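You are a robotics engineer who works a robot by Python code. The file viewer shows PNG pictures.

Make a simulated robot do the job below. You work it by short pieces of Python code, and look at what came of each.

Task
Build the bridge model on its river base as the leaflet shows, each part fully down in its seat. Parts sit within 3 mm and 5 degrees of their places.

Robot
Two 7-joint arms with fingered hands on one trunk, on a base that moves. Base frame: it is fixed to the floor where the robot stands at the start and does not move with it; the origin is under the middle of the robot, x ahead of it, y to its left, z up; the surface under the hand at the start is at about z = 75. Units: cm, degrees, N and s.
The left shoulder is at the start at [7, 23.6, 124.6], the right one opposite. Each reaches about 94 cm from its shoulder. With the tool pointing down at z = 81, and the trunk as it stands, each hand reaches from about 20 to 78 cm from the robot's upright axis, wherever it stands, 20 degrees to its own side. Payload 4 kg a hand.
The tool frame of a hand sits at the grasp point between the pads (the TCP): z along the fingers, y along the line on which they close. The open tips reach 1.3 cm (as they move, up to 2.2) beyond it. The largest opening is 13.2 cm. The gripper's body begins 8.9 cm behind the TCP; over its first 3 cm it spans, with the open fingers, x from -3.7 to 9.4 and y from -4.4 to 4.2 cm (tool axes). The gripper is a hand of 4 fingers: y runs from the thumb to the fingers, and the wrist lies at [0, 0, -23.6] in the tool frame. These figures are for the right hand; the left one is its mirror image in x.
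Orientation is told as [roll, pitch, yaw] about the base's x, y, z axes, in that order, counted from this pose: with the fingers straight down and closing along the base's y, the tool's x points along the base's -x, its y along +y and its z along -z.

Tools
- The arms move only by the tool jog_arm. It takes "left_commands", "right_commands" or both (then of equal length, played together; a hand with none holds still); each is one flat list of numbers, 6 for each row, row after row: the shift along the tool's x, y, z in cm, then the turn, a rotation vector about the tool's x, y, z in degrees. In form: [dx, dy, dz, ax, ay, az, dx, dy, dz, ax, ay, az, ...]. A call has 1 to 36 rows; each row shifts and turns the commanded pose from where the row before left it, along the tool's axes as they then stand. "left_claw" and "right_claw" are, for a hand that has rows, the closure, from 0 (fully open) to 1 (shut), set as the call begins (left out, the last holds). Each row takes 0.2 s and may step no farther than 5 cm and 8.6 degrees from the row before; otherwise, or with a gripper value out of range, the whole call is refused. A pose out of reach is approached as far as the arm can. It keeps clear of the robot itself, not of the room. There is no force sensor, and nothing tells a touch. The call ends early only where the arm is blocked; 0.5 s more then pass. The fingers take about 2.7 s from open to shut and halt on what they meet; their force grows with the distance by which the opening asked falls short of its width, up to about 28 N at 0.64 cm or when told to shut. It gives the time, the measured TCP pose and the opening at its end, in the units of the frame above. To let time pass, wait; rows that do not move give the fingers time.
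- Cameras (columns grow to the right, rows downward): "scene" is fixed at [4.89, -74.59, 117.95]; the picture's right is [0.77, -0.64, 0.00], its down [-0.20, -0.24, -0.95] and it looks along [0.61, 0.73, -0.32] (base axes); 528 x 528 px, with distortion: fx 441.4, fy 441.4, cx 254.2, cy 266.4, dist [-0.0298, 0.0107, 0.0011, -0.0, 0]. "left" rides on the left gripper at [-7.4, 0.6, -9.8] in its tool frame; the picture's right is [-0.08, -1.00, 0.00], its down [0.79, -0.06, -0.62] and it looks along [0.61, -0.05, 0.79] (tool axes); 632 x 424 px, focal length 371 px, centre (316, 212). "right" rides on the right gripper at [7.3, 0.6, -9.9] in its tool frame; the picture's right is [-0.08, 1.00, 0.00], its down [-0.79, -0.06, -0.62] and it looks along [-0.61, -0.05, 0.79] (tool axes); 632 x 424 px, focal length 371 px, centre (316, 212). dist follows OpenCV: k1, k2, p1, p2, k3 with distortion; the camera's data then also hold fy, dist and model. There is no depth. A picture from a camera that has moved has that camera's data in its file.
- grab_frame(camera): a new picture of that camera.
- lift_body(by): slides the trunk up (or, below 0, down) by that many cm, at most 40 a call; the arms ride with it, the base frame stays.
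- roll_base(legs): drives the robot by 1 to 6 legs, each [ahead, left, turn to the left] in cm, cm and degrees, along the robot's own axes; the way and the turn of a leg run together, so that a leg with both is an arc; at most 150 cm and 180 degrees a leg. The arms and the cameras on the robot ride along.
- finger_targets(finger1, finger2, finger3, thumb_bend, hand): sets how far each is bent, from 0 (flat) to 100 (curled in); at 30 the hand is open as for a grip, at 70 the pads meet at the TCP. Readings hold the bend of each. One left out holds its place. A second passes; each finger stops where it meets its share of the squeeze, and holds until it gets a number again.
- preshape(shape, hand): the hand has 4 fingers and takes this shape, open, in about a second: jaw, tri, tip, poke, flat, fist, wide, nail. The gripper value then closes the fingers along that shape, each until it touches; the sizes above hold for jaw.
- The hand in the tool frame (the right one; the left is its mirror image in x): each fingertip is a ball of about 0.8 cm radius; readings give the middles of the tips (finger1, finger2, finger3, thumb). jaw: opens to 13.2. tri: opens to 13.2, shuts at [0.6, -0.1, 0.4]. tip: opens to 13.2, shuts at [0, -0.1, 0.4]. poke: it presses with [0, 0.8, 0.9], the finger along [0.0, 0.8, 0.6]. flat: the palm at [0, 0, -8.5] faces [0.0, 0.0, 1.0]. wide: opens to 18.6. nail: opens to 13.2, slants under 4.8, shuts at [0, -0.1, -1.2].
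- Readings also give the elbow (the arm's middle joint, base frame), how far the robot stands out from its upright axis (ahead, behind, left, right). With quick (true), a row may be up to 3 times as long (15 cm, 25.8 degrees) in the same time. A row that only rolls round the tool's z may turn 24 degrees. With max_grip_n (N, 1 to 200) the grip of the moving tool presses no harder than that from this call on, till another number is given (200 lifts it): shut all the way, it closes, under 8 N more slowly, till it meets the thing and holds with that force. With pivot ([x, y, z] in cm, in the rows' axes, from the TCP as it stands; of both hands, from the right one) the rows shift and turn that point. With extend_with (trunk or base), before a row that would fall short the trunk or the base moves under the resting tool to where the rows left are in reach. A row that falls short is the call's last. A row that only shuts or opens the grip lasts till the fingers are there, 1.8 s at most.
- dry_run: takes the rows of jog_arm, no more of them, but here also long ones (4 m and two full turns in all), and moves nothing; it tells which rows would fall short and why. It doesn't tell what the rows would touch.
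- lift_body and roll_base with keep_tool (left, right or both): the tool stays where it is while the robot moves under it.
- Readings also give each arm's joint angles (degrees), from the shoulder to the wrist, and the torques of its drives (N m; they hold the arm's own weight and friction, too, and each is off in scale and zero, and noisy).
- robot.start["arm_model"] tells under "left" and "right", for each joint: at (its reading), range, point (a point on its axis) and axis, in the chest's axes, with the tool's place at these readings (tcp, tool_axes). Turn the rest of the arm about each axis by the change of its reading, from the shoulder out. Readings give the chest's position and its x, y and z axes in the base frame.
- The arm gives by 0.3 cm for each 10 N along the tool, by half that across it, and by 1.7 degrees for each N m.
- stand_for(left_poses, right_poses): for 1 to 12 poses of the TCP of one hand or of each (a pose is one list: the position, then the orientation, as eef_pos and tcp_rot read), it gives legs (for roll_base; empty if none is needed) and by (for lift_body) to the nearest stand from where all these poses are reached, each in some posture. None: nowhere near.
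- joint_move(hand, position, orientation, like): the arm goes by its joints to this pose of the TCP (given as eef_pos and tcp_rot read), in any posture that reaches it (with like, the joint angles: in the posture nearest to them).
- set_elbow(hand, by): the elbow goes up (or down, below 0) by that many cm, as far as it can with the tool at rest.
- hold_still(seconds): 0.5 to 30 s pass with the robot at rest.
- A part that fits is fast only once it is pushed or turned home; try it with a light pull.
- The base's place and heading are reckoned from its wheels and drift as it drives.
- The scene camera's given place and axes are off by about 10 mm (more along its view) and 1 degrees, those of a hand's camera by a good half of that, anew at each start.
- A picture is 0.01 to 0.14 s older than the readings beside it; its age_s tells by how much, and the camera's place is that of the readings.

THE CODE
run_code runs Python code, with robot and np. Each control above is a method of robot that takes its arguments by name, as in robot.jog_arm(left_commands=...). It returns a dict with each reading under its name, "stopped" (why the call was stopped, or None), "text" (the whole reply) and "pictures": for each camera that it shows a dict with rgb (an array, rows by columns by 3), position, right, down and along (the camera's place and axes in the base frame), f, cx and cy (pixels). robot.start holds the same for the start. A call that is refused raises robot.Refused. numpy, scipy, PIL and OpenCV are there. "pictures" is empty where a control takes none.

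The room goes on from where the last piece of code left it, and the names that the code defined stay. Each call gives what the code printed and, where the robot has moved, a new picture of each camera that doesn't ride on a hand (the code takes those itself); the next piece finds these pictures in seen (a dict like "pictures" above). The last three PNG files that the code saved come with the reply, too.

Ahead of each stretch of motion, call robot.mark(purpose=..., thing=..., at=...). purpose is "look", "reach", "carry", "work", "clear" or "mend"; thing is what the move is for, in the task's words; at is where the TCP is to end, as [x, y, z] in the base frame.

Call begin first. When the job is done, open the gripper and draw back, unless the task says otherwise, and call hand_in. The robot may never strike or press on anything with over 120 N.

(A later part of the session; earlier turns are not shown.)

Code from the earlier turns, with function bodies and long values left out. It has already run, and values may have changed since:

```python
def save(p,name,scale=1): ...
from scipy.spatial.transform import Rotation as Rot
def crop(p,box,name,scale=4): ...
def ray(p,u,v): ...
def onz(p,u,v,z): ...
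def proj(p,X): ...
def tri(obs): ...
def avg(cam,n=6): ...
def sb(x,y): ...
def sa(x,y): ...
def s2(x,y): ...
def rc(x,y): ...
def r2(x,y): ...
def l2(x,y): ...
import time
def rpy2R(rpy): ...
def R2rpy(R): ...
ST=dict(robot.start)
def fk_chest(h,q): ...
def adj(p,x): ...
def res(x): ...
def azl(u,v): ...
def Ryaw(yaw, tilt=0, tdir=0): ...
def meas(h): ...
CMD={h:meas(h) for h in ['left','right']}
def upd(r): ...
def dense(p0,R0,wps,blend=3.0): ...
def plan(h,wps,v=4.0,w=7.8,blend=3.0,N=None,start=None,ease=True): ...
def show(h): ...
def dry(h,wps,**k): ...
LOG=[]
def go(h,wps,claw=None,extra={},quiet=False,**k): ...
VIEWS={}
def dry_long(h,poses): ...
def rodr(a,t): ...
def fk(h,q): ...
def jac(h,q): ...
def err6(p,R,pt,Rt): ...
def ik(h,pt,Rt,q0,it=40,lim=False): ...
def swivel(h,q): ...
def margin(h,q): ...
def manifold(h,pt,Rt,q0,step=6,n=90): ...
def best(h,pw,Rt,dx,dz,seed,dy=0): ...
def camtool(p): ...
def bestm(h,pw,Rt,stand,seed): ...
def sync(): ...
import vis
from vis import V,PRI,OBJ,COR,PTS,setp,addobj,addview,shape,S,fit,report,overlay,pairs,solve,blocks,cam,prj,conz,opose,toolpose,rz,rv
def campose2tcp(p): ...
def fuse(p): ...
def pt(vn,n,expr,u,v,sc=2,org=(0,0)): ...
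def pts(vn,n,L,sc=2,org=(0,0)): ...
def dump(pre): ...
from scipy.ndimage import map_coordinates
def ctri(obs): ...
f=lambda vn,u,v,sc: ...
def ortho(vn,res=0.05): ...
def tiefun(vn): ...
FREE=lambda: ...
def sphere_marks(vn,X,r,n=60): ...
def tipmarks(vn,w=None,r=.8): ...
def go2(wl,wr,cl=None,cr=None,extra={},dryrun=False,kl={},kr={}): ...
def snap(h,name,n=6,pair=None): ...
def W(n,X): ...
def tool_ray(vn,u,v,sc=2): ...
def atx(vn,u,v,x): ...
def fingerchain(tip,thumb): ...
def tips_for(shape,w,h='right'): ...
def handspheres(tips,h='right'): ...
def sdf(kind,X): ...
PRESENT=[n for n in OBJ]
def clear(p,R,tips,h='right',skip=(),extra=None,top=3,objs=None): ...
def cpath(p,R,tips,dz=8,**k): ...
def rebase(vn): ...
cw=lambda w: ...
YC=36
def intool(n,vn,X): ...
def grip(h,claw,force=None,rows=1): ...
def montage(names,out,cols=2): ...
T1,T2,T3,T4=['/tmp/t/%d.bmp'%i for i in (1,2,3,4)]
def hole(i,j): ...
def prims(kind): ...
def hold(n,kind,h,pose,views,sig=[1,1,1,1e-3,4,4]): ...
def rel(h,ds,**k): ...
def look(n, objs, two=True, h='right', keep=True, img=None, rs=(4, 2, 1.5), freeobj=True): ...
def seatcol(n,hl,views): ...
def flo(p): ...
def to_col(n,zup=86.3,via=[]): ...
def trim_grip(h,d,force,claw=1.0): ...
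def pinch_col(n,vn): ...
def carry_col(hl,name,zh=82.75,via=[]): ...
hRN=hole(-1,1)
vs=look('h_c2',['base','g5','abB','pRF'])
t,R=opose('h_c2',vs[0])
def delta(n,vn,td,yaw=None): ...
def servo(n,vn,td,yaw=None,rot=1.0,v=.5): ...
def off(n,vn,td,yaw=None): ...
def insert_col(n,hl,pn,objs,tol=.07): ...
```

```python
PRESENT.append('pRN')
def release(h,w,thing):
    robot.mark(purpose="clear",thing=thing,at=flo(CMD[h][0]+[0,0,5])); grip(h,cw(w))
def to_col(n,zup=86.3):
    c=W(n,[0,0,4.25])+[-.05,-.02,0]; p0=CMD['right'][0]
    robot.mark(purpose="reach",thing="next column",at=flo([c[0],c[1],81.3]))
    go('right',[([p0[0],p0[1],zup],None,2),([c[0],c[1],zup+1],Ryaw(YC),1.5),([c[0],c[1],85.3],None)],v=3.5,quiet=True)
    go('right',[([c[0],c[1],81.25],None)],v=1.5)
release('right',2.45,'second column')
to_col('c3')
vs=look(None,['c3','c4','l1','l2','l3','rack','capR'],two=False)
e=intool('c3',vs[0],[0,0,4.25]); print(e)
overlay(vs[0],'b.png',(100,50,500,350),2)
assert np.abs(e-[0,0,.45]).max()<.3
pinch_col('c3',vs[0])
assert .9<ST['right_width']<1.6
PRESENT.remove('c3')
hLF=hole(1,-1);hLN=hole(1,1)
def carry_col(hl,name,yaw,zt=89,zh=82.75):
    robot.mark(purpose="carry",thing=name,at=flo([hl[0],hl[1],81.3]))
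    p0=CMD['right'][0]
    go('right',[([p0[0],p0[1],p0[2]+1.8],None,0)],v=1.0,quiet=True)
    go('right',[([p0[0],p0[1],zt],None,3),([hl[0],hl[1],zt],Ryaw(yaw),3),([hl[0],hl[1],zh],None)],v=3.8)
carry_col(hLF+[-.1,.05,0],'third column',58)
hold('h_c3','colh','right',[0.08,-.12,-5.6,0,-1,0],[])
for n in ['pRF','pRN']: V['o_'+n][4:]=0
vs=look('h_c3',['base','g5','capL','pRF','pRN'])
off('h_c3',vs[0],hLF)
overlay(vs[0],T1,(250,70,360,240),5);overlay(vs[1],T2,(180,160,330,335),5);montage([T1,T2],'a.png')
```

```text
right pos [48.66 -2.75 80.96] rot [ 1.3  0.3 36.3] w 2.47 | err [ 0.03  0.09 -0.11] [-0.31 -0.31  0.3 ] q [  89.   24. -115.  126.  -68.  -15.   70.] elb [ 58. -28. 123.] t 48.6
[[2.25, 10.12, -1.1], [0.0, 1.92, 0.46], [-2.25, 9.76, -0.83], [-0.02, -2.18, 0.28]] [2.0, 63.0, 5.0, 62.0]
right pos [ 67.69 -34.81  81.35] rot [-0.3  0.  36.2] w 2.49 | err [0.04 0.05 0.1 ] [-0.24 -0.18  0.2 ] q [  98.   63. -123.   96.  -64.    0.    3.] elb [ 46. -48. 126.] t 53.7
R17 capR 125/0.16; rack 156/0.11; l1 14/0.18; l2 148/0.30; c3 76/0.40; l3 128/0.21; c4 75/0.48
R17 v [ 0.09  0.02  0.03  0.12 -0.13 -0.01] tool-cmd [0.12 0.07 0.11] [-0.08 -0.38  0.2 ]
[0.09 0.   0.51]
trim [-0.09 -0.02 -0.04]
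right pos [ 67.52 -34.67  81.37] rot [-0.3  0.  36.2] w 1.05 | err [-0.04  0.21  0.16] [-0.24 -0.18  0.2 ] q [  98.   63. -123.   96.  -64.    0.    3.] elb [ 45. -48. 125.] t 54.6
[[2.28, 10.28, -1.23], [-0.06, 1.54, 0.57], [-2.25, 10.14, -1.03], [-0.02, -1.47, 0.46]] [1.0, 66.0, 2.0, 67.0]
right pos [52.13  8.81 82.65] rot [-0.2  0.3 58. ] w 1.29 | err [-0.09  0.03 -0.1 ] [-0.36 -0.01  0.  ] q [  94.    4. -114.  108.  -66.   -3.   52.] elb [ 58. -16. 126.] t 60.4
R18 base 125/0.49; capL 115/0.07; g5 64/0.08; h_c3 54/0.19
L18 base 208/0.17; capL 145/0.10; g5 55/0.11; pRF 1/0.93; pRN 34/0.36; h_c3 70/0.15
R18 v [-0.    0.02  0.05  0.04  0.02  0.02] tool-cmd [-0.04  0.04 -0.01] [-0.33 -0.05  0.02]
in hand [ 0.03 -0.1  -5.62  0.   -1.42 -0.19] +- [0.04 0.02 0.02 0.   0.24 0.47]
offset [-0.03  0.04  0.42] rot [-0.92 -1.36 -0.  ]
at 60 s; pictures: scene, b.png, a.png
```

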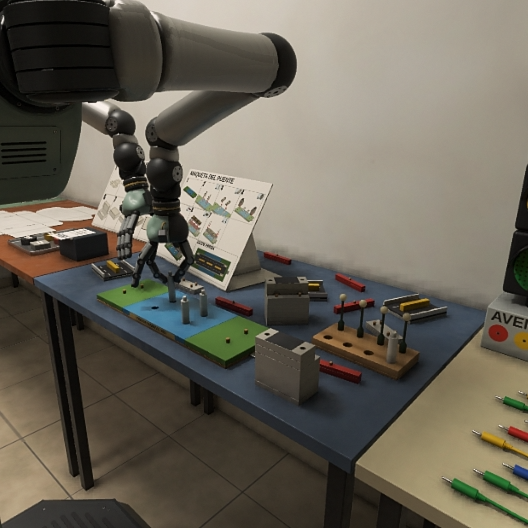

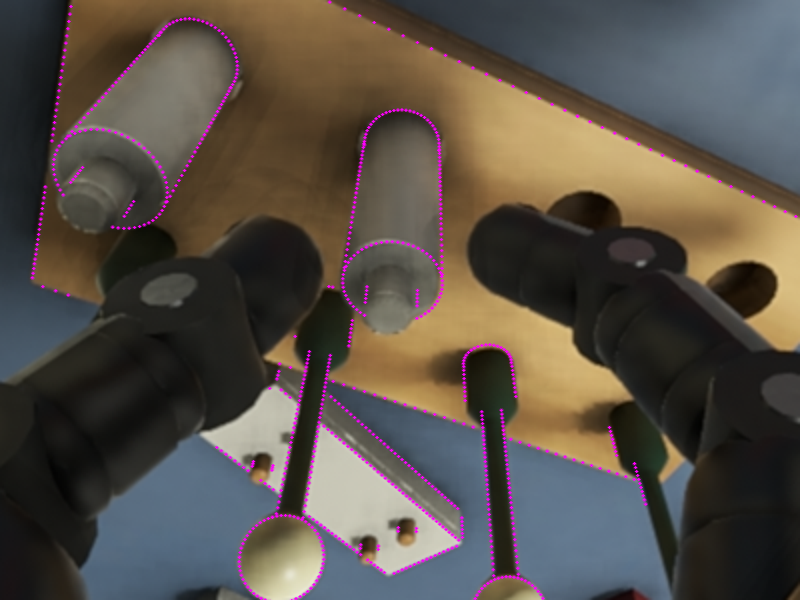

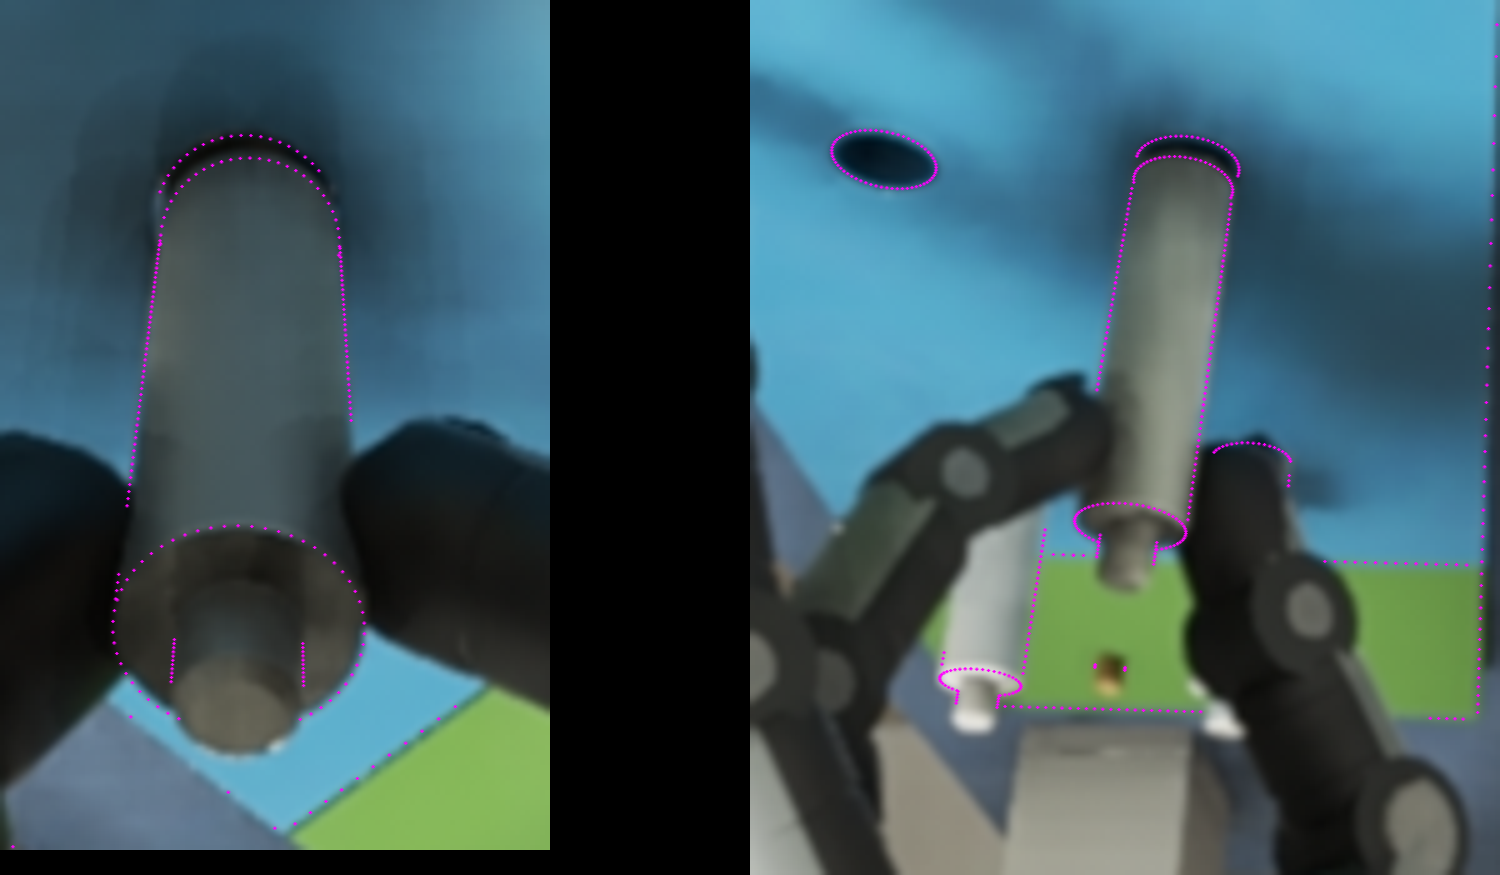

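```python
def push_col(n,vn,hl,pn,objs):
    t,d,dR=delta(n,vn,hl); tt,_=toolpose(vn); p,R=CMD['right']
    go('right',[(p+d+[0,0,-.2],R,0),(p+d+[0,0,-1.25]+dR@(tt-t)-(tt-t),dR@R,0)],v=.35,w=1)
    print(ST['right_joint torques'])
    seatcol(pn,hl,[]); vs=look(pn,objs); top=V['o_'+pn][2]+5-S('base')['H']; print('top above base',top); return top
top=push_col('h_c3',vs[0],hLF,'pLF',['base','g5','capL'])
assert abs(top-5)<.1
PRESENT.append('pLF')
release('right',2.45,'third column')
to_col('c4')
vs=look(None,['c4','l2','l3','l4','rack','capR'],two=False)
e=intool('c4',vs[0],[0,0,4.25]); print(e)
overlay(vs[0],'b.png',(100,50,500,350),2)
assert np.abs(e-[0,0,.45]).max()<.3
pinch_col('c4',vs[0])
assert .9<ST['right_width']<1.6
PRESENT.remove('c4')
carry_col(hLN+[-.1,.05,0],'fourth column',58,zt=89.5)
hold('h_c4','colh','right',[0.05,-.1,-5.6,0,-1.4,0],[])
for n in ['pRF','pRN','pLF']: V['o_'+n][4:]=0
vs=look('h_c4',['base','g5','capL','pRF','pRN','pLF'])
off('h_c4',vs[0],hLN)
overlay(vs[0],T1,(250,70,360,240),5);overlay(vs[1],T2,(150,160,330,335),5);montage([T1,T2],'a.png')
```

```text
right pos [52.45  8.61 81.12] rot [ 1.2  0.1 57.9] w 1.28 | err [ 0.07 -0.05  0.04] [-0.37 -0.29 -0.1 ] q [  93.    5. -116.  106.  -64.   -4.   49.] elb [ 58. -17. 125.] t 62.0
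[15.72, 0.58, 6.68, 0.59, 0.03, 0.18, -0.02]
R19 base 109/0.37; capL 130/0.10; g5 54/0.10; pLF 45/0.18
L19 base 197/0.17; capL 142/0.11; g5 53/0.12; pLF 52/0.27
R19 v [-0.04  0.04 -0.03 -0.03  0.01  0.07] tool-cmd [0.04 0.01 0.14] [-0.45 -0.27 -0.03]
in hand [52.37  8.71  1.71  0.    0.21 -0.  ] +- [0.03 0.03 0.02 0.   0.45 0.35]
top above base 5.0024243661998895
right pos [52.37  8.71 80.84] rot [ 1.2  0.2 57.9] w 2.5 | err [-0.01  0.05 -0.24] [-0.45 -0.24 -0.1 ] q [  92.    5. -116.  106.  -64.   -4.   49.] elb [ 59. -16. 125.] t 63.5
[[2.29, 9.91, -1.03], [0.03, 1.93, 0.48], [-2.31, 9.81, -0.84], [-0.06, -2.04, 0.34]] [5.0, 63.0, 7.0, 63.0]
right pos [ 68.43 -39.09  81.51] rot [-0.3 -0.1 36. ] w 2.51 | err [0.21 0.15 0.26] [-0.18 -0.26 -0.  ] q [  97.   65. -122.   90.  -64.    2.   -4.] elb [ 45. -49. 125.] t 69.6
R20 capR 128/0.12; rack 119/0.18; l2 11/0.63; l3 142/0.32; c4 93/0.41; l4 129/0.29
R20 v [ 0.09  0.   -0.02  0.05 -0.08  0.05] tool-cmd [0.25 0.12 0.19] [-0.12 -0.27  0.05]
[0.22 0.04 0.6 ]
trim [-0.22 -0.08 -0.13]
right pos [ 68.21 -39.19  81.29] rot [-0.3  0.  36. ] w 1.21 | err [0.21 0.12 0.17] [-0.24 -0.18  0.  ] q [  97.   66. -123.   91.  -64.    2.   -4.] elb [ 44. -49. 125.] t 70.5
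[[2.32, 10.22, -1.16], [0.0, 1.55, 0.58], [-2.31, 10.3, -1.21], [0.0, -1.37, 0.41]] [2.0, 65.0, 0.0, 67.0]
right pos [47.12  8.31 82.68] rot [-0.3  0.1 58.3] w 1.39 | err [-0.14  0.16 -0.07] [-0.24 -0.2   0.3 ] q [  94.    2. -114.  116.  -67.   -7.   60.] elb [ 58. -15. 126.] t 75.8
R21 base 113/0.10; capL 104/0.11; g5 66/0.18; pRF 4/0.05; h_c4 46/0.20
L21 base 223/0.16; capL 145/0.10; g5 70/0.13; pRF 52/0.38; pRN 9/0.33; pLF 74/0.14; h_c4 78/0.15
R21 v [ 0.1  -0.02  0.02 -0.    0.01 -0.05] tool-cmd [-0.04  0.19 -0.09] [-0.26 -0.19  0.19]
in hand [ 0.13 -0.16 -5.51  0.   -2.24 -0.92] +- [0.06 0.02 0.02 0.   0.23 0.63]
offset [0.09 0.24 0.45] rot [-0.66 -2.58 -0.  ]
at 76 s; pictures: scene, b.png, a.png
```

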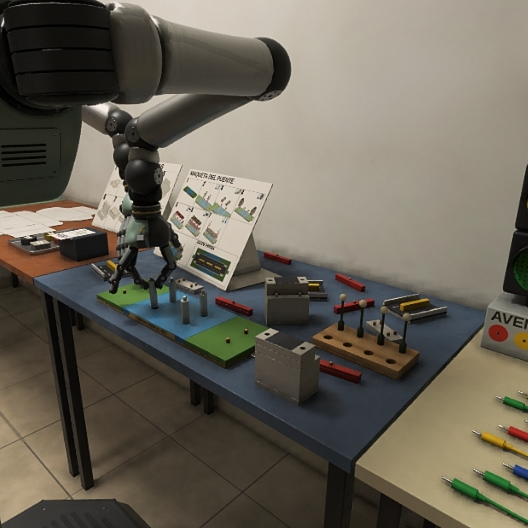

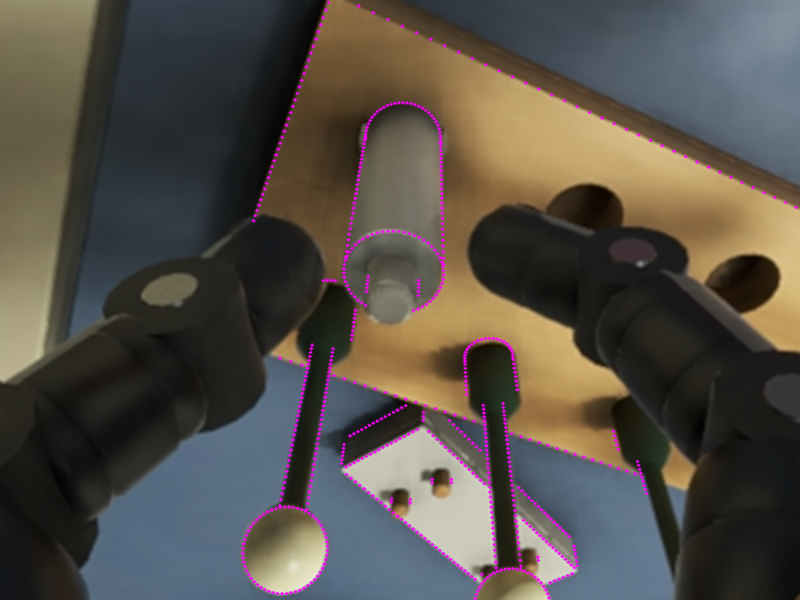

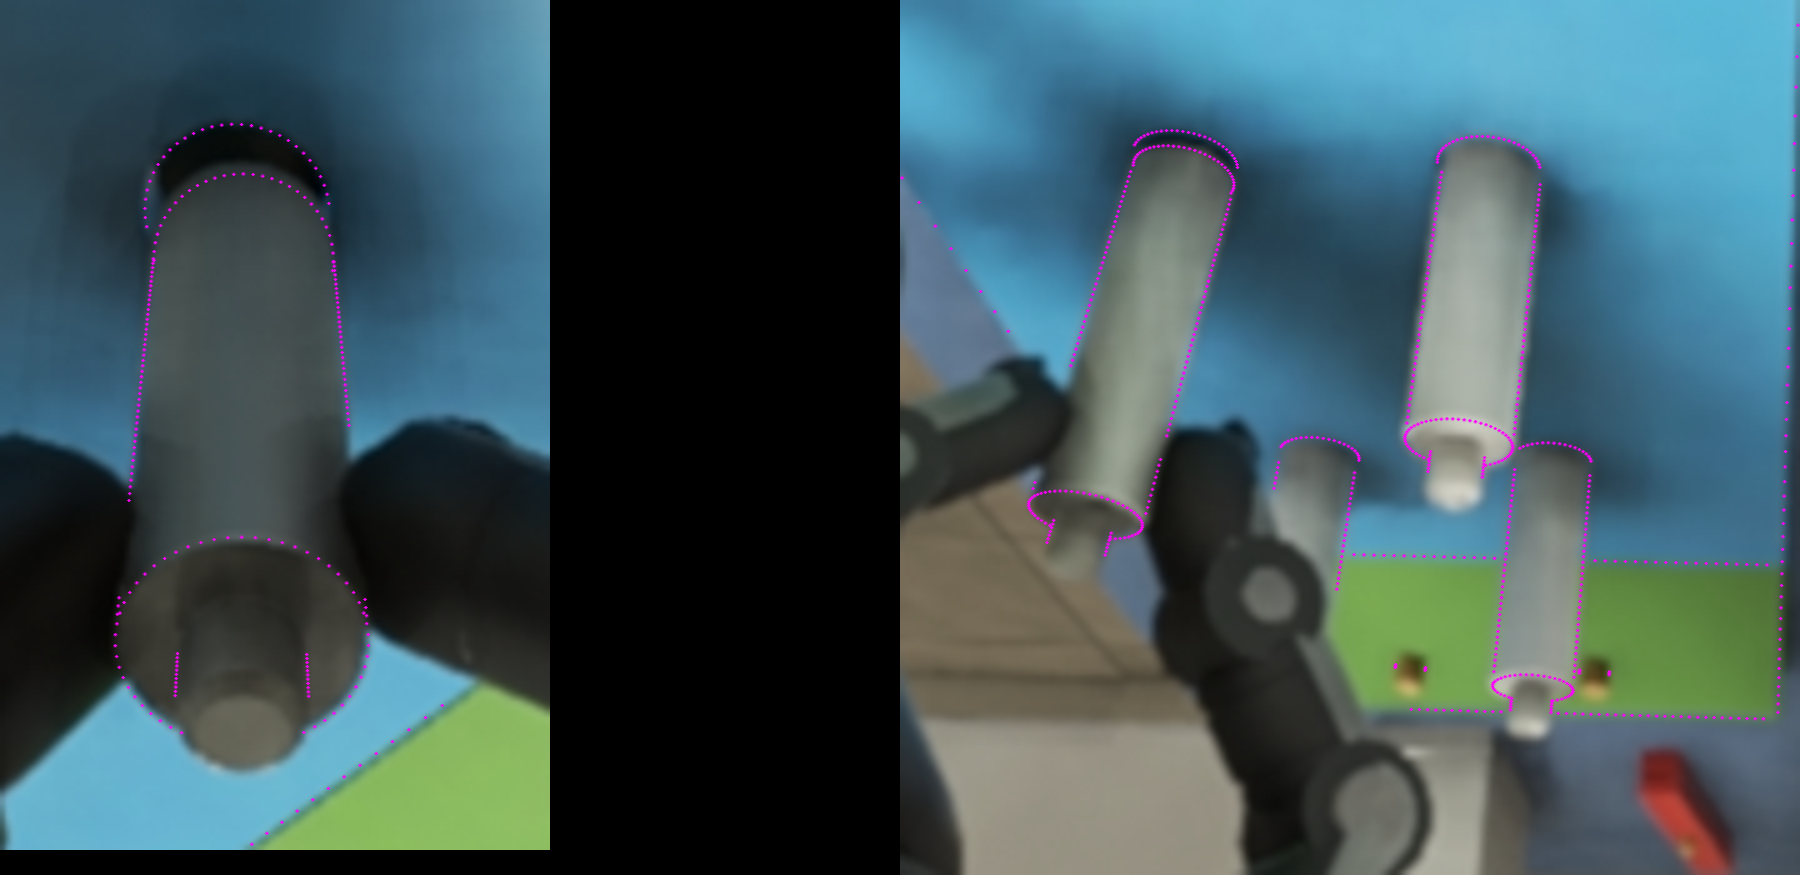

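```python
def match(vn,n,r=3,thr=4):
    ci,tt,uv,nr=vis.samples(vn,n)
    if len(ci)==0: COR.pop((vn,n),None); return
    im=vis.fimg(VIEWS[vn]); s=np.arange(-r-1.5,r+1.51,.25); tg=np.stack([nr[:,1],-nr[:,0]],1); prof=0
    for o in(-.8,0,.8):
        q=uv[:,None]+nr[:,None]*s[None,:,None]+tg[:,None]*o
        prof=prof+np.stack([map_coordinates(im[...,k],[q[...,1],q[...,0]],order=1,mode='nearest') for k in range(3)],-1)/3
    g=np.linalg.norm(prof[:,4:]-prof[:,:-4],axis=-1)/np.sqrt(3); sg=s[2:-2]
    pg=255*(np.maximum(prof,0)/255)**(1/2.2); gg=np.linalg.norm(pg[:,4:]-pg[:,:-4],axis=-1)/np.sqrt(3)
    pk=np.zeros_like(g,bool); pk[:,1:-1]=(g[:,1:-1]>=g[:,:-2])&(g[:,1:-1]>g[:,2:]); pk&=(gg>thr)&(np.abs(sg)<=r)[None]
    sc=np.where(pk,np.sqrt(gg)*np.exp(-.5*(sg/(r*.7))**2)[None],0); j=sc.argmax(1); ok=sc.max(1)>0
    off=np.zeros(len(j))
    for i in np.where(ok)[0]:
        a,b=max(j[i]-3,0),min(j[i]+4,len(sg)); pp=np.polyfit(sg[a:b]-sg[j[i]],g[i,a:b],2)
        off[i]=sg[j[i]]+(np.clip(-pp[1]/2/pp[0],-.5,.5) if pp[0]<0 else 0)
    w=np.clip(gg[np.arange(len(j)),j]/16,.3,1)
    cnt=np.bincount(ci[ok],minlength=ci.max()+1)[ci]; w=w*np.minimum(1,np.sqrt(8/np.maximum(cnt,1)))
    if ok.sum(): COR[(vn,n)]=(ci[ok],tt[ok],(uv+nr*off[:,None])[ok],nr[ok],w[ok])
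    else: COR.pop((vn,n),None)
vis.match=match
fit(pairs(vs),['v_'+v for v in vs]+['o_h_c4'],rs=(4,3,2,1.5)); report(pairs(vs)); print(V['o_h_c4']); off('h_c4',vs[0],hLN)
overlay(vs[0],T1,(260,75,350,235),6,cor=True);overlay(vs[1],T2,(160,170,240,290),8);montage([T1,T2],'a.png')
```

```text
R21 base 159/0.15; capL 126/0.13; g5 74/0.31; pRF 5/0.15; pLF 2/0.43; h_c4 131/0.22
L21 base 242/0.15; capL 173/0.09; g5 70/0.14; pRF 57/0.40; pRN 12/0.31; pLF 75/0.13; h_c4 87/0.14
[ 0.05 -0.16 -5.53  0.   -2.21  0.08]
offset [0.05 0.17 0.43] rot [-1.49 -2.01  0.  ]
at 76 s; pictures: a.png
```

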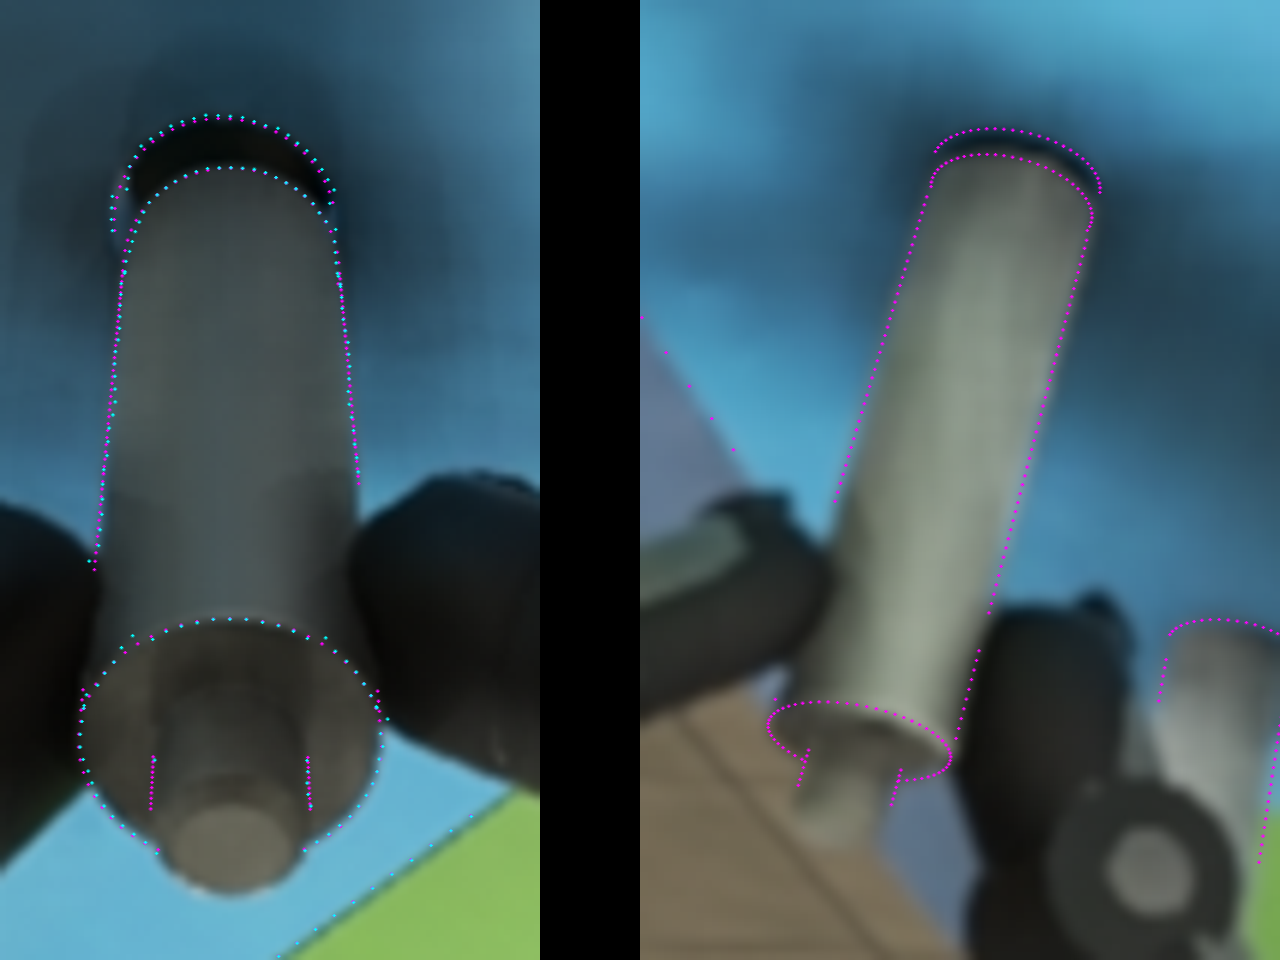

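```python
servo('h_c4',vs[0],hLN+[0,0,.22])
ob=['base','g5','capL','pLF']
vs=look('h_c4',ob); e,r=off('h_c4',vs[0],hLN)
if np.hypot(*e[:2])<.1:
    top=push_col('h_c4',vs[0],hLN,'pLN',ob)
```

```text
servo d [-0.05 -0.17 -0.21] rot [ 1.49  2.01 -0.  ]
R22 base 138/0.14; capL 135/0.14; g5 74/0.28; pLF 8/0.12; h_c4 115/0.41
L22 base 253/0.16; capL 177/0.11; g5 70/0.12; pLF 74/0.16; h_c4 88/0.22
R22 v [ 0.05  0.01 -0.01  0.01 -0.03  0.08] tool-cmd [ 0.03 -0.03 -0.14] [-0.31 -0.34  0.22]
in hand [ 0.05 -0.13 -5.52  0.   -1.82 -0.01] +- [0.01 0.01 0.01 0.   0.1  0.16]
offset [ 0.05 -0.21  0.18] rot [ 0.23  0.12 -0.  ]
at 77 s; pictures: scene
```

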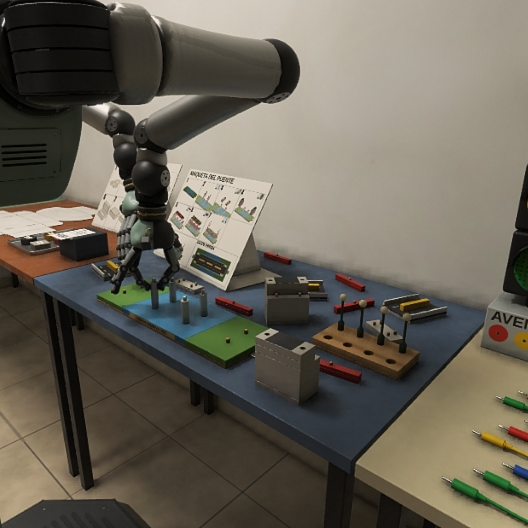

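```python
OBJ['h_c4']['views']=vs
fit(pairs(vs),['v_'+v for v in vs]+['o_h_c4'],rs=(3,2,1.5)); report(pairs(vs)); print(V['o_h_c4']); e,r=off('h_c4',vs[0],hLN)
for a in ['R21','R22']: print(VIEWS[a]['st']['right_joint angles'],VIEWS[a]['st']['right_joint torques'],VIEWS[a]['tips'][[1,3]].tolist())
rel('right',[np.array([-e[0]*.7,-e[1]*.7,0])])
vs=look('h_c4',ob,keep=False); e,r=off('h_c4',vs[0],hLN)
if np.hypot(*e[:2])<.1:
    top=push_col('h_c4',vs[0],hLN,'pLN',ob)
```

```text
R22 base 136/0.14; capL 136/0.14; g5 74/0.25; pLF 8/0.13; h_c4 119/0.19
L22 base 253/0.15; capL 177/0.11; g5 70/0.12; pLF 74/0.16; h_c4 88/0.18
[ 0.09 -0.09 -5.49  0.   -1.43 -0.52]
offset [ 0.04 -0.16  0.21] rot [ 0.87  0.2  -0.  ]
[93.9, 2.0, -113.8, 115.7, -67.3, -6.7, 60.4] [16.09, 0.92, 7.98, 0.88, -0.08, -0.01, 0.03] [[-0.08, 1.43, 0.62], [-0.05, -1.51, 0.28]]
[93.3, 5.0, -113.9, 116.2, -65.4, -6.4, 57.6] [16.99, 0.65, 7.62, 1.05, -0.05, 0.12, -0.01] [[0.02, 1.36, 0.34], [-0.05, -1.51, 0.28]]
right pos [47.25  7.98 82.44] rot [ 2.1 -0.1 58.2] w 1.39 | err [-0.13  0.04 -0.1 ] [-0.29 -0.29  0.2 ] q [  93.    5. -114.  116.  -66.   -6.   58.] elb [ 59. -17. 125.] t 77.5
R23 base 141/0.14; capL 138/0.16; g5 73/0.31; pLF 1/0.09; h_c4 129/0.25
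L23 base 248/0.15; capL 174/0.11; g5 69/0.12; pLF 74/0.15; h_c4 90/0.18
R23 v [ 0.09 -0.05  0.06 -0.03 -0.05  0.03] tool-cmd [-0.01 -0.06 -0.11] [-0.31 -0.36  0.22]
in hand [ 0.06 -0.16 -5.49  0.   -2.23 -0.23] +- [0.02 0.01 0.02 0.   0.1  0.25]
offset [ 0.02 -0.13  0.24] rot [ 0.2  -0.36 -0.  ]
at 78 s; pictures: scene
```

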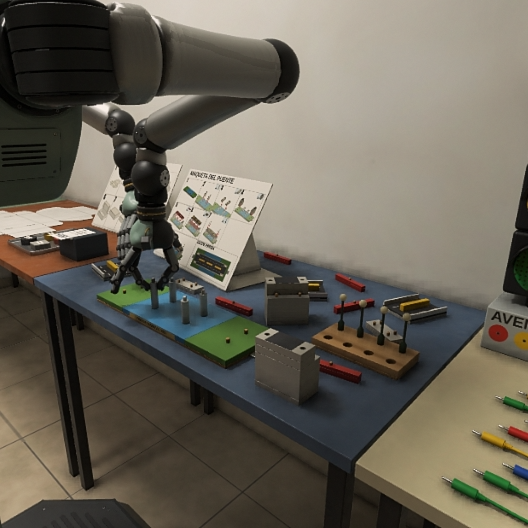

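```python
rel('right',[np.array([-.02,.12,-.08]),np.array([0,0,-.5])],v=.25)
print(ST['right_joint torques'])
OBJ['h_c4']['views']=[]
vs=look('h_c4',ob,keep=False); e,r=off('h_c4',vs[0],hLN)
overlay(vs[0],T1,(260,75,350,235),5);overlay(vs[1],T2,(160,170,240,290),7);montage([T1,T2],'a.png')
if e[2]<-.2 and abs(V['o_h_c4'][2]+5.5)<.1:
    top=push_col('h_c4',vs[0],hLN+[0,0,-.3+.3],'pLN',ob) if False else None
    rel('right',[np.array([0,0,-(1.25+e[2])])],v=.35); print(ST['right_joint torques'])
    seatcol('pLN',hLN,[]); vs=look('pLN',ob); print('top',V['o_pLN'][2]+5-S('base')['H'])
```

```text
right pos [47.44  8.19 81.75] rot [ 2.1 -0.1 58.2] w 1.39 | err [ 0.08  0.13 -0.21] [-0.29 -0.29  0.2 ] q [  93.    4. -114.  115.  -65.   -7.   57.] elb [ 58. -16. 124.] t 78.6
[16.06, 0.17, 7.89, 0.78, 0.02, 0.03, 0.02]
R24 base 132/0.17; capL 139/0.14; g5 67/0.31; pLF 13/0.16; h_c4 102/0.22
L24 base 244/0.18; capL 175/0.13; g5 69/0.12; pLF 73/0.15; h_c4 73/0.17
R24 v [-0.05 -0.1   0.09 -0.07 -0.07  0.05] tool-cmd [ 0.03 -0.05 -0.11] [-0.36 -0.42  0.21]
in hand [ 0.1  -0.16 -5.5   0.   -2.23 -0.49] +- [0.05 0.01 0.02 0.   0.13 0.5 ]
offset [ 0.07  0.02 -0.35] rot [ 0.36 -0.56 -0.  ]
right pos [47.44  8.05 81.28] rot [ 1.9 -0.1 58.3] w 1.41 | err [ 0.08 -0.01  0.22] [-0.4  -0.46  0.3 ] q [  92.    4. -115.  115.  -65.   -8.   57.] elb [ 58. -16. 124.] t 79.5
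[14.61, 0.37, 6.69, 0.7, 0.16, 0.13, -0.03]
R25 base 117/0.17; capL 149/0.15; g5 62/0.30; pLF 29/0.29; pLN 86/0.21
L25 base 251/0.18; capL 165/0.11; g5 70/0.13; pLF 73/0.14; pLN 64/0.24
R25 v [ 0.03 -0.01 -0.04 -0.01  0.03 -0.05] tool-cmd [ 0.05 -0.04  0.09] [-0.34 -0.46  0.22]
in hand [47.41  8.09  1.73  0.   -0.06 -0.34] +- [0.02 0.03 0.02 0.   0.36 0.26]
top 5.017447465707615
at 80 s; pictures: scene, a.png
```

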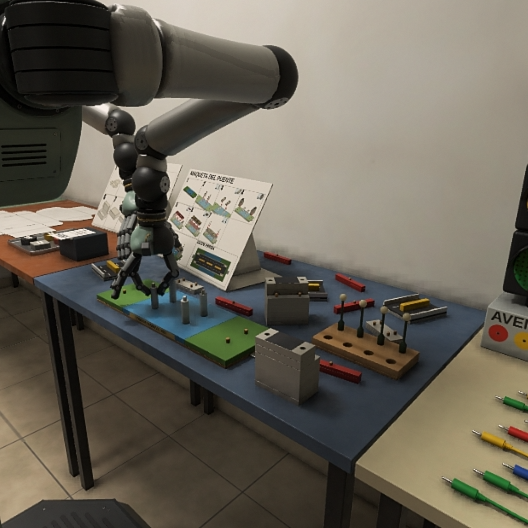

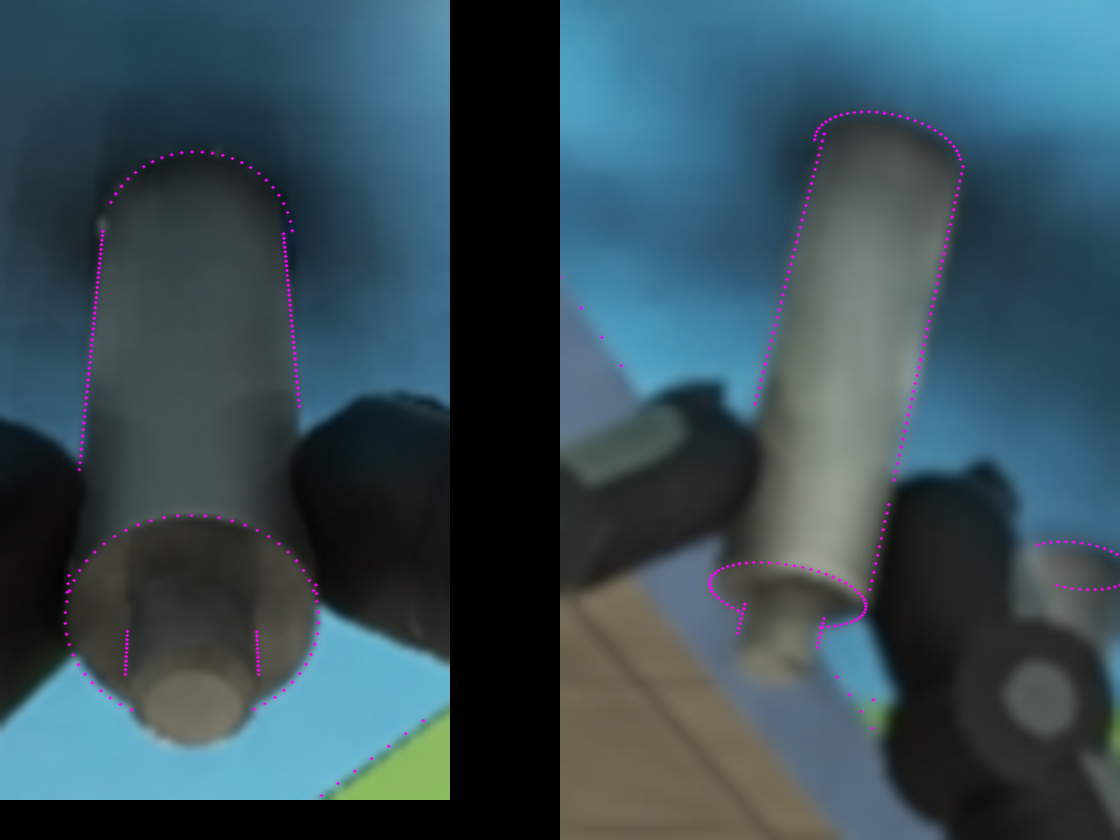

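```python
PRESENT.append('pLN')
for n in ['pRF','pRN','pLF','pLN','h_c1','h_c2','h_c3','h_c4']: OBJ[n]['views']=[v for v in OBJ[n]['views']]
static=[n for n in OBJ if not n.startswith(('h_','p'))]
t0=time.time(); fit(pairs(None,static),[k for k in V if not k.startswith(('o_h_','o_p','s_colh','s_cols'))],rs=(1.5,)); print(time.time()-t0)
dump(('he','zt','s_','o_base','o_cap'))
def gpose(n,along,zt,yaw,lat=0):
    p=W(n,[lat,along,0] if OBJ[n]['kind'] in('cap','abut') else [along,lat,0]); p[2]=zt; return p,Ryaw(yaw)
for al in (0,.6,1.2):
    p,R=gpose('capR',al,76.4,V['o_capR'][3]+90); print(al,cpath(p,R,tips_for('jaw',3.9),dz=12,skip=['capR']))
p,R=gpose('capR',0,76.4,V['o_capR'][3]-90); print(cpath(p,R,tips_for('jaw',3.9),dz=12,skip=['capR']))
p,R=gpose('capL',0,76.4,V['o_capL'][3]+90); print(cpath(p,R,tips_for('jaw',3.9,'left'),dz=12,skip=['capL'],h='left'))
```

```text
7.493801593780518
he_left [-0.21 -0.03 -1.43 -0.15  0.03 -0.11  0.  ] +-[0.03 0.03 0.03 0.03 0.02 0.03 0.  ]
he_right [-0.46  0.64 -0.22  0.09  0.21  0.26  0.  ] +-[0.03 0.03 0.03 0.03 0.03 0.03 0.  ]
he_scene [ 0.44 -1.06 -0.51 -0.42 -0.22 -0.13  0.  ] +-[0.09 0.07 0.07 0.03 0.03 0.05 0.  ]
zt [75.] +-[0.03]
s_base {'L': 22.45, 'W': 7.47, 'H': 1.76, 'riv': 10.96, 'hx': 5.49, 'hy': 2.49, 'hr': 0.85, 'px': 17.96, 'py': 2.49, 'pr': 0.4, 'ph': 0.63} 
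s_abut {'D': 2.79, 'W': 4.49, 'H': 9.05, 'Hl': 6.34, 'xs': 1.15, 'hx': -0.9, 'hy': 3.5, 'hr': 0.44, 'rd': 2.59, 'px': 1.98, 'py': 2.51, 'pr': 0.3, 'ph': 0.69} 
s_cap {'a': 1.59, 'b': 4.49, 'h': 1.34, 'px': 0.8, 'py': 2.5, 'pr': 0.3, 'ph': 0.6} 
s_girder {'a': 5.4, 'b': 0.7, 'h': 1.53, 'pr': 0.31, 'ph': 0.45} 
s_deck {'a': 5.42, 'b': 4.5, 'h': 1.11, 'rw': 0.42, 'rh': 2.13, 'ma': 3.97, 'mb': 0.57, 'mh': 2.61} 
s_col {'r': 0.8, 'h': 5.08, 'sr': 0.4, 'sh': 0.74} 
s_lamp {'fr': 0.63, 'fh': 1.65, 'sr': 0.24, 'gz': 7.3, 'gr': 0.71} 
s_rack {'a': 9.02, 'b': 4.51, 'h': 1.83} 
o_base [50.5   2.95  0.   97.25  0.    0.  ] +-[0.02 0.02 0.   0.03 0.01 0.01]
o_capL [61.6  17.18  0.    7.42  0.    0.  ] +-[0.03 0.03 0.   0.05 0.01 0.01]
o_capR [ 78.84 -30.74   0.   -21.85   0.     0.  ] +-[0.04 0.03 0.   0.07 0.01 0.01]
s_colh {'r': 0.8, 'L': 6.03, 'sr': 0.41, 'sh': 0.7} 
s_cols {'h': 5.0} 
0 [('rack', -0.68), ('table', -0.5), ('l2', 0.48)]
0.6 [('table', -0.5), ('rack', -0.42), ('l2', 0.48)]
1.2 [('table', -0.5), ('rack', -0.37), ('l2', 0.42)]
[('table', -0.5), ('rack', 0.47), ('l2', 0.5)]
[('table', -0.5), ('base', 0.37), ('pLF', 5.19)]
at 80 s; pictures: none, as the robot has not moved
```

```python
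def fixshape(kind,sig=.008,**k):
    for n,v in k.items():
        i=vis.SH[kind].index(n); V['s_'+kind][i]=v; PRI['s_'+kind][0][i]=v; PRI['s_'+kind][1][i]=sig
fixshape('base',hx=5.5,hy=2.5,px=18,py=2.5,pr=.4,riv=11,sig=.015)
fixshape('abut',D=2.8,W=4.5,H=9.0,Hl=6.3,hy=3.5,py=2.5,pr=.3,sig=.015)
fixshape('cap',a=1.6,b=4.5,h=1.3,px=.8,py=2.5,pr=.3,sig=.015);fixshape('girder',a=5.4,b=.7,h=1.5,pr=.3,sig=.015)
PRI['zt']=(np.array([75.04]),np.array([.05]))
fit(pairs(None,static),[k for k in V if not k.startswith(('o_h_','o_p','s_colh','s_cols'))],rs=(1.5,)); dump(('he','zt','s_b','s_a','s_ca','s_g','s_d','o_base','o_cap'))
def tips_for(shape,w,h='right'):
    m=1 if h=='right' else -1; y=w/2+.8; z=.55
    T=[[2.3*m,y,z],[0,y,z],[-2.3*m,y,z],[0,-y-.18,z-.18]]
    if shape in('tip','nail'): T[0]=[2.34*m,10.15,-1.2]
    if shape in('tip','nail','tri'): T[2]=[-2.36*m,9.9,-.9]
    return np.array(T)
for al in (0,.6,1.2,1.6):
  for lat in (0,.15):
    p,R=gpose('capR',al,76.45,V['o_capR'][3]+90,lat); print(al,lat,cpath(p,R,tips_for('jaw',3.8),dz=12,skip=['capR']))
p,R=gpose('capR',0,76.45,V['o_capR'][3]-90); print(cpath(p,R,tips_for('jaw',3.9),dz=12,skip=['capR']))
```

```text
he_left [-0.21 -0.03 -1.48 -0.15  0.03 -0.11  0.  ] +-[0.03 0.03 0.05 0.03 0.02 0.03 0.  ]
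he_right [-0.45  0.63 -0.27  0.1   0.22  0.27  0.  ] +-[0.03 0.03 0.05 0.03 0.03 0.03 0.  ]
he_scene [ 0.44 -1.09 -0.5  -0.41 -0.24 -0.12  0.  ] +-[0.09 0.07 0.08 0.03 0.03 0.05 0.  ]
zt [75.04] +-[0.05]
s_base {'L': 22.46, 'W': 7.47, 'H': 1.75, 'riv': 10.97, 'hx': 5.5, 'hy': 2.5, 'hr': 0.85, 'px': 17.98, 'py': 2.49, 'pr': 0.4, 'ph': 0.64} 
s_abut {'D': 2.79, 'W': 4.49, 'H': 9.04, 'Hl': 6.32, 'xs': 1.15, 'hx': -0.89, 'hy': 3.5, 'hr': 0.43, 'rd': 2.59, 'px': 1.99, 'py': 2.5, 'pr': 0.3, 'ph': 0.69} 
s_cap {'a': 1.59, 'b': 4.49, 'h': 1.34, 'px': 0.8, 'py': 2.5, 'pr': 0.3, 'ph': 0.58} 
s_girder {'a': 5.4, 'b': 0.7, 'h': 1.53, 'pr': 0.31, 'ph': 0.44} 
s_deck {'a': 5.41, 'b': 4.5, 'h': 1.13, 'rw': 0.42, 'rh': 2.14, 'ma': 3.97, 'mb': 0.57, 'mh': 2.62} 
o_base [50.51  2.94  0.   97.25  0.    0.  ] +-[0.02 0.02 0.   0.03 0.01 0.01]
o_capL [61.61 17.18  0.    7.4   0.    0.  ] +-[0.03 0.03 0.   0.05 0.01 0.01]
o_capR [ 78.86 -30.76   0.   -21.89   0.     0.  ] +-[0.04 0.03 0.   0.07 0.01 0.01]
0 0 [('rack', -0.33), ('table', 0.08), ('l2', 0.51)]
0 0.15 [('rack', -0.23), ('table', 0.08), ('l2', 0.65)]
0.6 0 [('rack', -0.15), ('table', 0.08), ('l2', 0.5)]
0.6 0.15 [('rack', -0.15), ('table', 0.08), ('l2', 0.65)]
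1.2 0 [('rack', -0.07), ('table', 0.08), ('l2', 0.44)]
1.2 0.15 [('rack', 0.06), ('table', 0.08), ('l2', 0.59)]
1.6 0 [('table', 0.08), ('rack', 0.12), ('l2', 0.53)]
1.6 0.15 [('table', 0.08), ('rack', 0.15), ('l2', 0.67)]
[('table', 0.08), ('l2', 0.51), ('rack', 0.69)]
at 80 s; pictures: none, as the robot has not moved
```

```python
def reseat():
    for n,hl in dict(pRF=hole(-1,-1),pRN=hole(-1,1),pLF=hole(1,-1),pLN=hole(1,1)).items():
        addobj(n,'cols',[hl[0],hl[1],S('base')['H'],0,0,0],[],fix=[.03,.03,.02,1e-3,1,1])
reseat()
pc,Rc=gpose('capR',0,76.47,V['o_capR'][3]-90); yc=V['o_capR'][3]-90
p0=CMD['right'][0]
wr=[([p0[0],p0[1],89],None,3),([(p0[0]+pc[0])/2,(p0[1]+pc[1])/2,89.5],Ryaw(-20),3),([pc[0],pc[1],89],Rc,2),([pc[0],pc[1],87],None)]
dry('right',wr+[(pc,None)],v=4.5)
```

```text
28 every row is in reach
right fingertips at the last pose, as now bent (base frame): [[87.3, -31.5, 76.4], [80.3, -31.2, 76.2], [86.4, -36.1, 76.8], [77.7, -30.1, 76.3]]
at 80 s; pictures: scene
```

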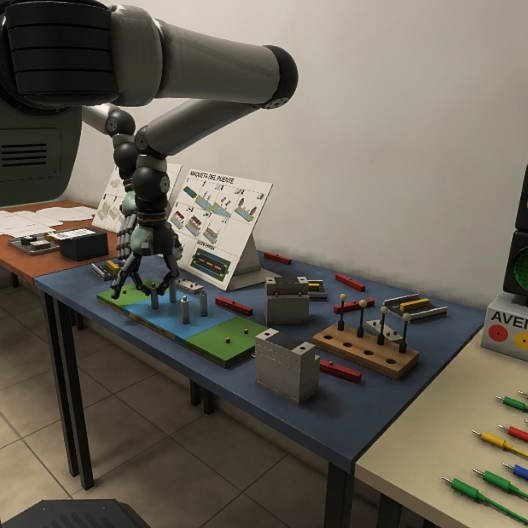

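```python
robot.mark(purpose="clear",thing="fourth column",at=flo([p0[0],p0[1],89]))
upd(robot.preshape(shape='jaw',hand='right'))
robot.mark(purpose="reach",thing="right pier cap",at=flo(pc))
go('right',[([p0[0],p0[1],86],None,0)],v=2.5,quiet=True)
go('right',wr,v=4.5,claw=cw(3.9))
print(ST['right_fingertips'])
vs=look(None,['capR','l1','l2','l3','l4','rack','dR'],two=False); overlay(vs[0],'a.png',None,1.6)
L=snap('left','L26b',8)
for n in ['base','abB','g5','capL','pRF','pRN','pLF','pLN']: OBJ[n]['views'].append('L26b')
fit(pairs(['L26b'],['base','abB','g5','capL']),['v_L26b'],rs=(2,1.5)); overlay('L26b','b.png',(160,160,340,310),6); report(pairs(['L26b']))
```

```text
right pos [ 79.   -30.52  87.16] rot [   0.3   -0.4 -111.4] w 3.94 | err [0.14 0.24 0.16] [-0.48 -0.13  0.49] q [  97.   45. -115.   71.  -72.   10.  145.] elb [ 53. -40. 127.] t 87.8
[[2.28, 2.66, 0.5], [0.05, 2.63, 0.51], [-2.28, 2.73, 0.54], [0.0, -2.88, 0.25]]
R26 capR 139/0.13; dR 39/0.55; rack 173/0.09; l1 127/0.28; l2 69/0.16; l3 51/0.21; l4 91/0.25
R26 v [ 0.03 -0.06 -0.03  0.01 -0.03  0.01] tool-cmd [0.15 0.22 0.15] [-0.4  -0.16  0.44]
L26b base 272/0.15; abB 213/0.29; capL 174/0.08; g5 71/0.11
at 88 s; pictures: scene, a.png, b.png
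```

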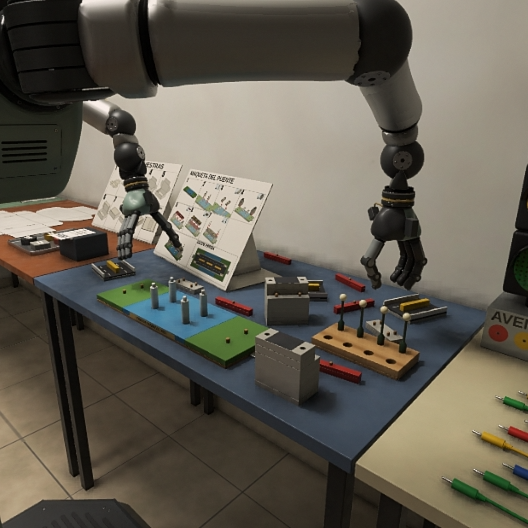

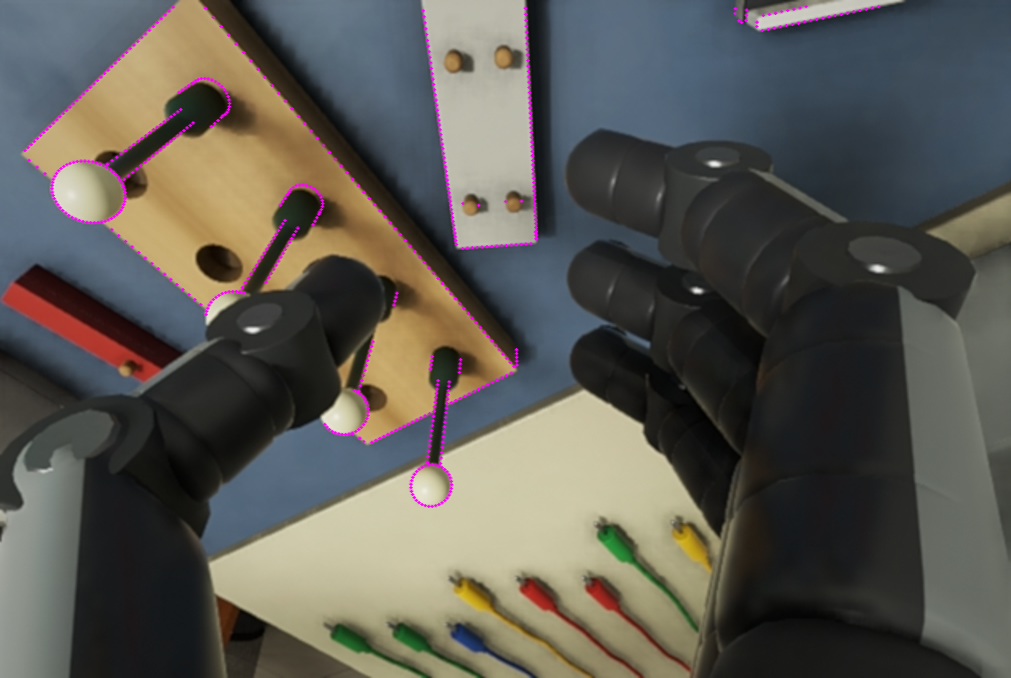

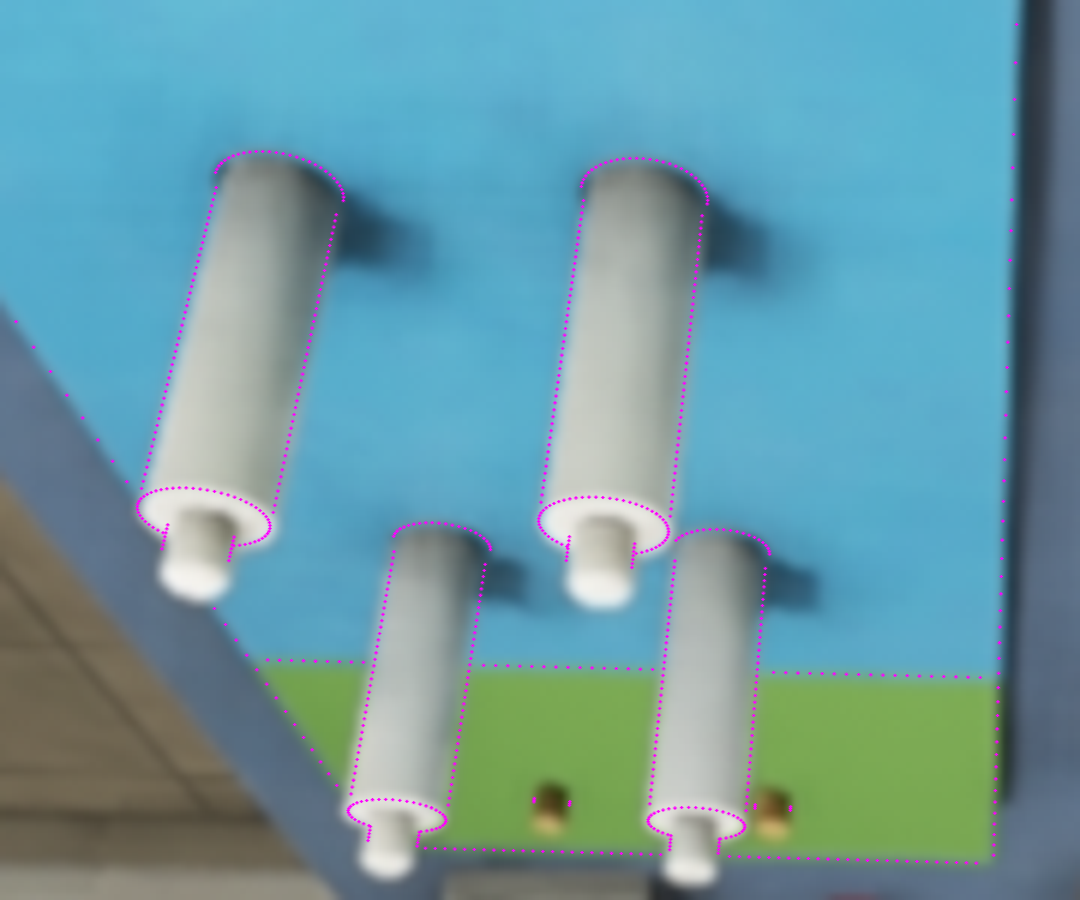

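```python
def lean(R,a): return R@rv([a,0,0])
rebase(vs[0])
Rg=lean(Rc,-2); pg=np.array([pc[0],pc[1],76.45])
print(cpath(pg,Rg,VIEWS[vs[0]]['tips'],dz=10,skip=['capR']))
go('right',[([pg[0],pg[1],85.5],Rg,1),([pg[0],pg[1],78],None,0),(pg,None)],v=2)
print(ST['right_joint torques'])
vs=look(None,['capR','l2','l3','l4','rack'],two=False); overlay(vs[0],'a.png',None,1.6)
def tipsw(vn):
    t,R=toolpose(vn); return VIEWS[vn]['tips']@R.T+t
def tipso(n,vn):
    t,R=opose(n,vn); return (tipsw(vn)-t)@R
print(tipso('capR',vs[0]))
```

```text
rebase right [0.15 0.22 0.15] [-0.4  -0.16  0.44]
[('table', 0.15), ('l2', 0.41), ('rack', 0.67)]
right pos [ 78.72 -30.83  76.56] rot [   1.7    0.1 -112.3] w 3.97 | err [-0.14 -0.07  0.11] [ 0.21  0.24 -0.41] q [  86.   42. -117.   65.  -60.    8.  145.] elb [ 54. -39. 121.] t 90.2
[19.31, 0.79, 6.16, -1.63, -0.03, -0.14, -0.02]
R27 capR 253/0.27; rack 68/0.17; l3 47/0.26; l4 23/0.25
R27 v [ 0.05 -0.01 -0.07  0.09 -0.04  0.11] tool-cmd [ 0.01 -0.02  0.08] [ 0.24  0.2  -0.32]
[[ 2.7   2.25  1.07]
 [ 2.66  0.02  1.06]
 [ 2.75 -2.31  1.02]
 [-3.   -0.05  1.12]]
at 90 s; pictures: scene, a.png
```

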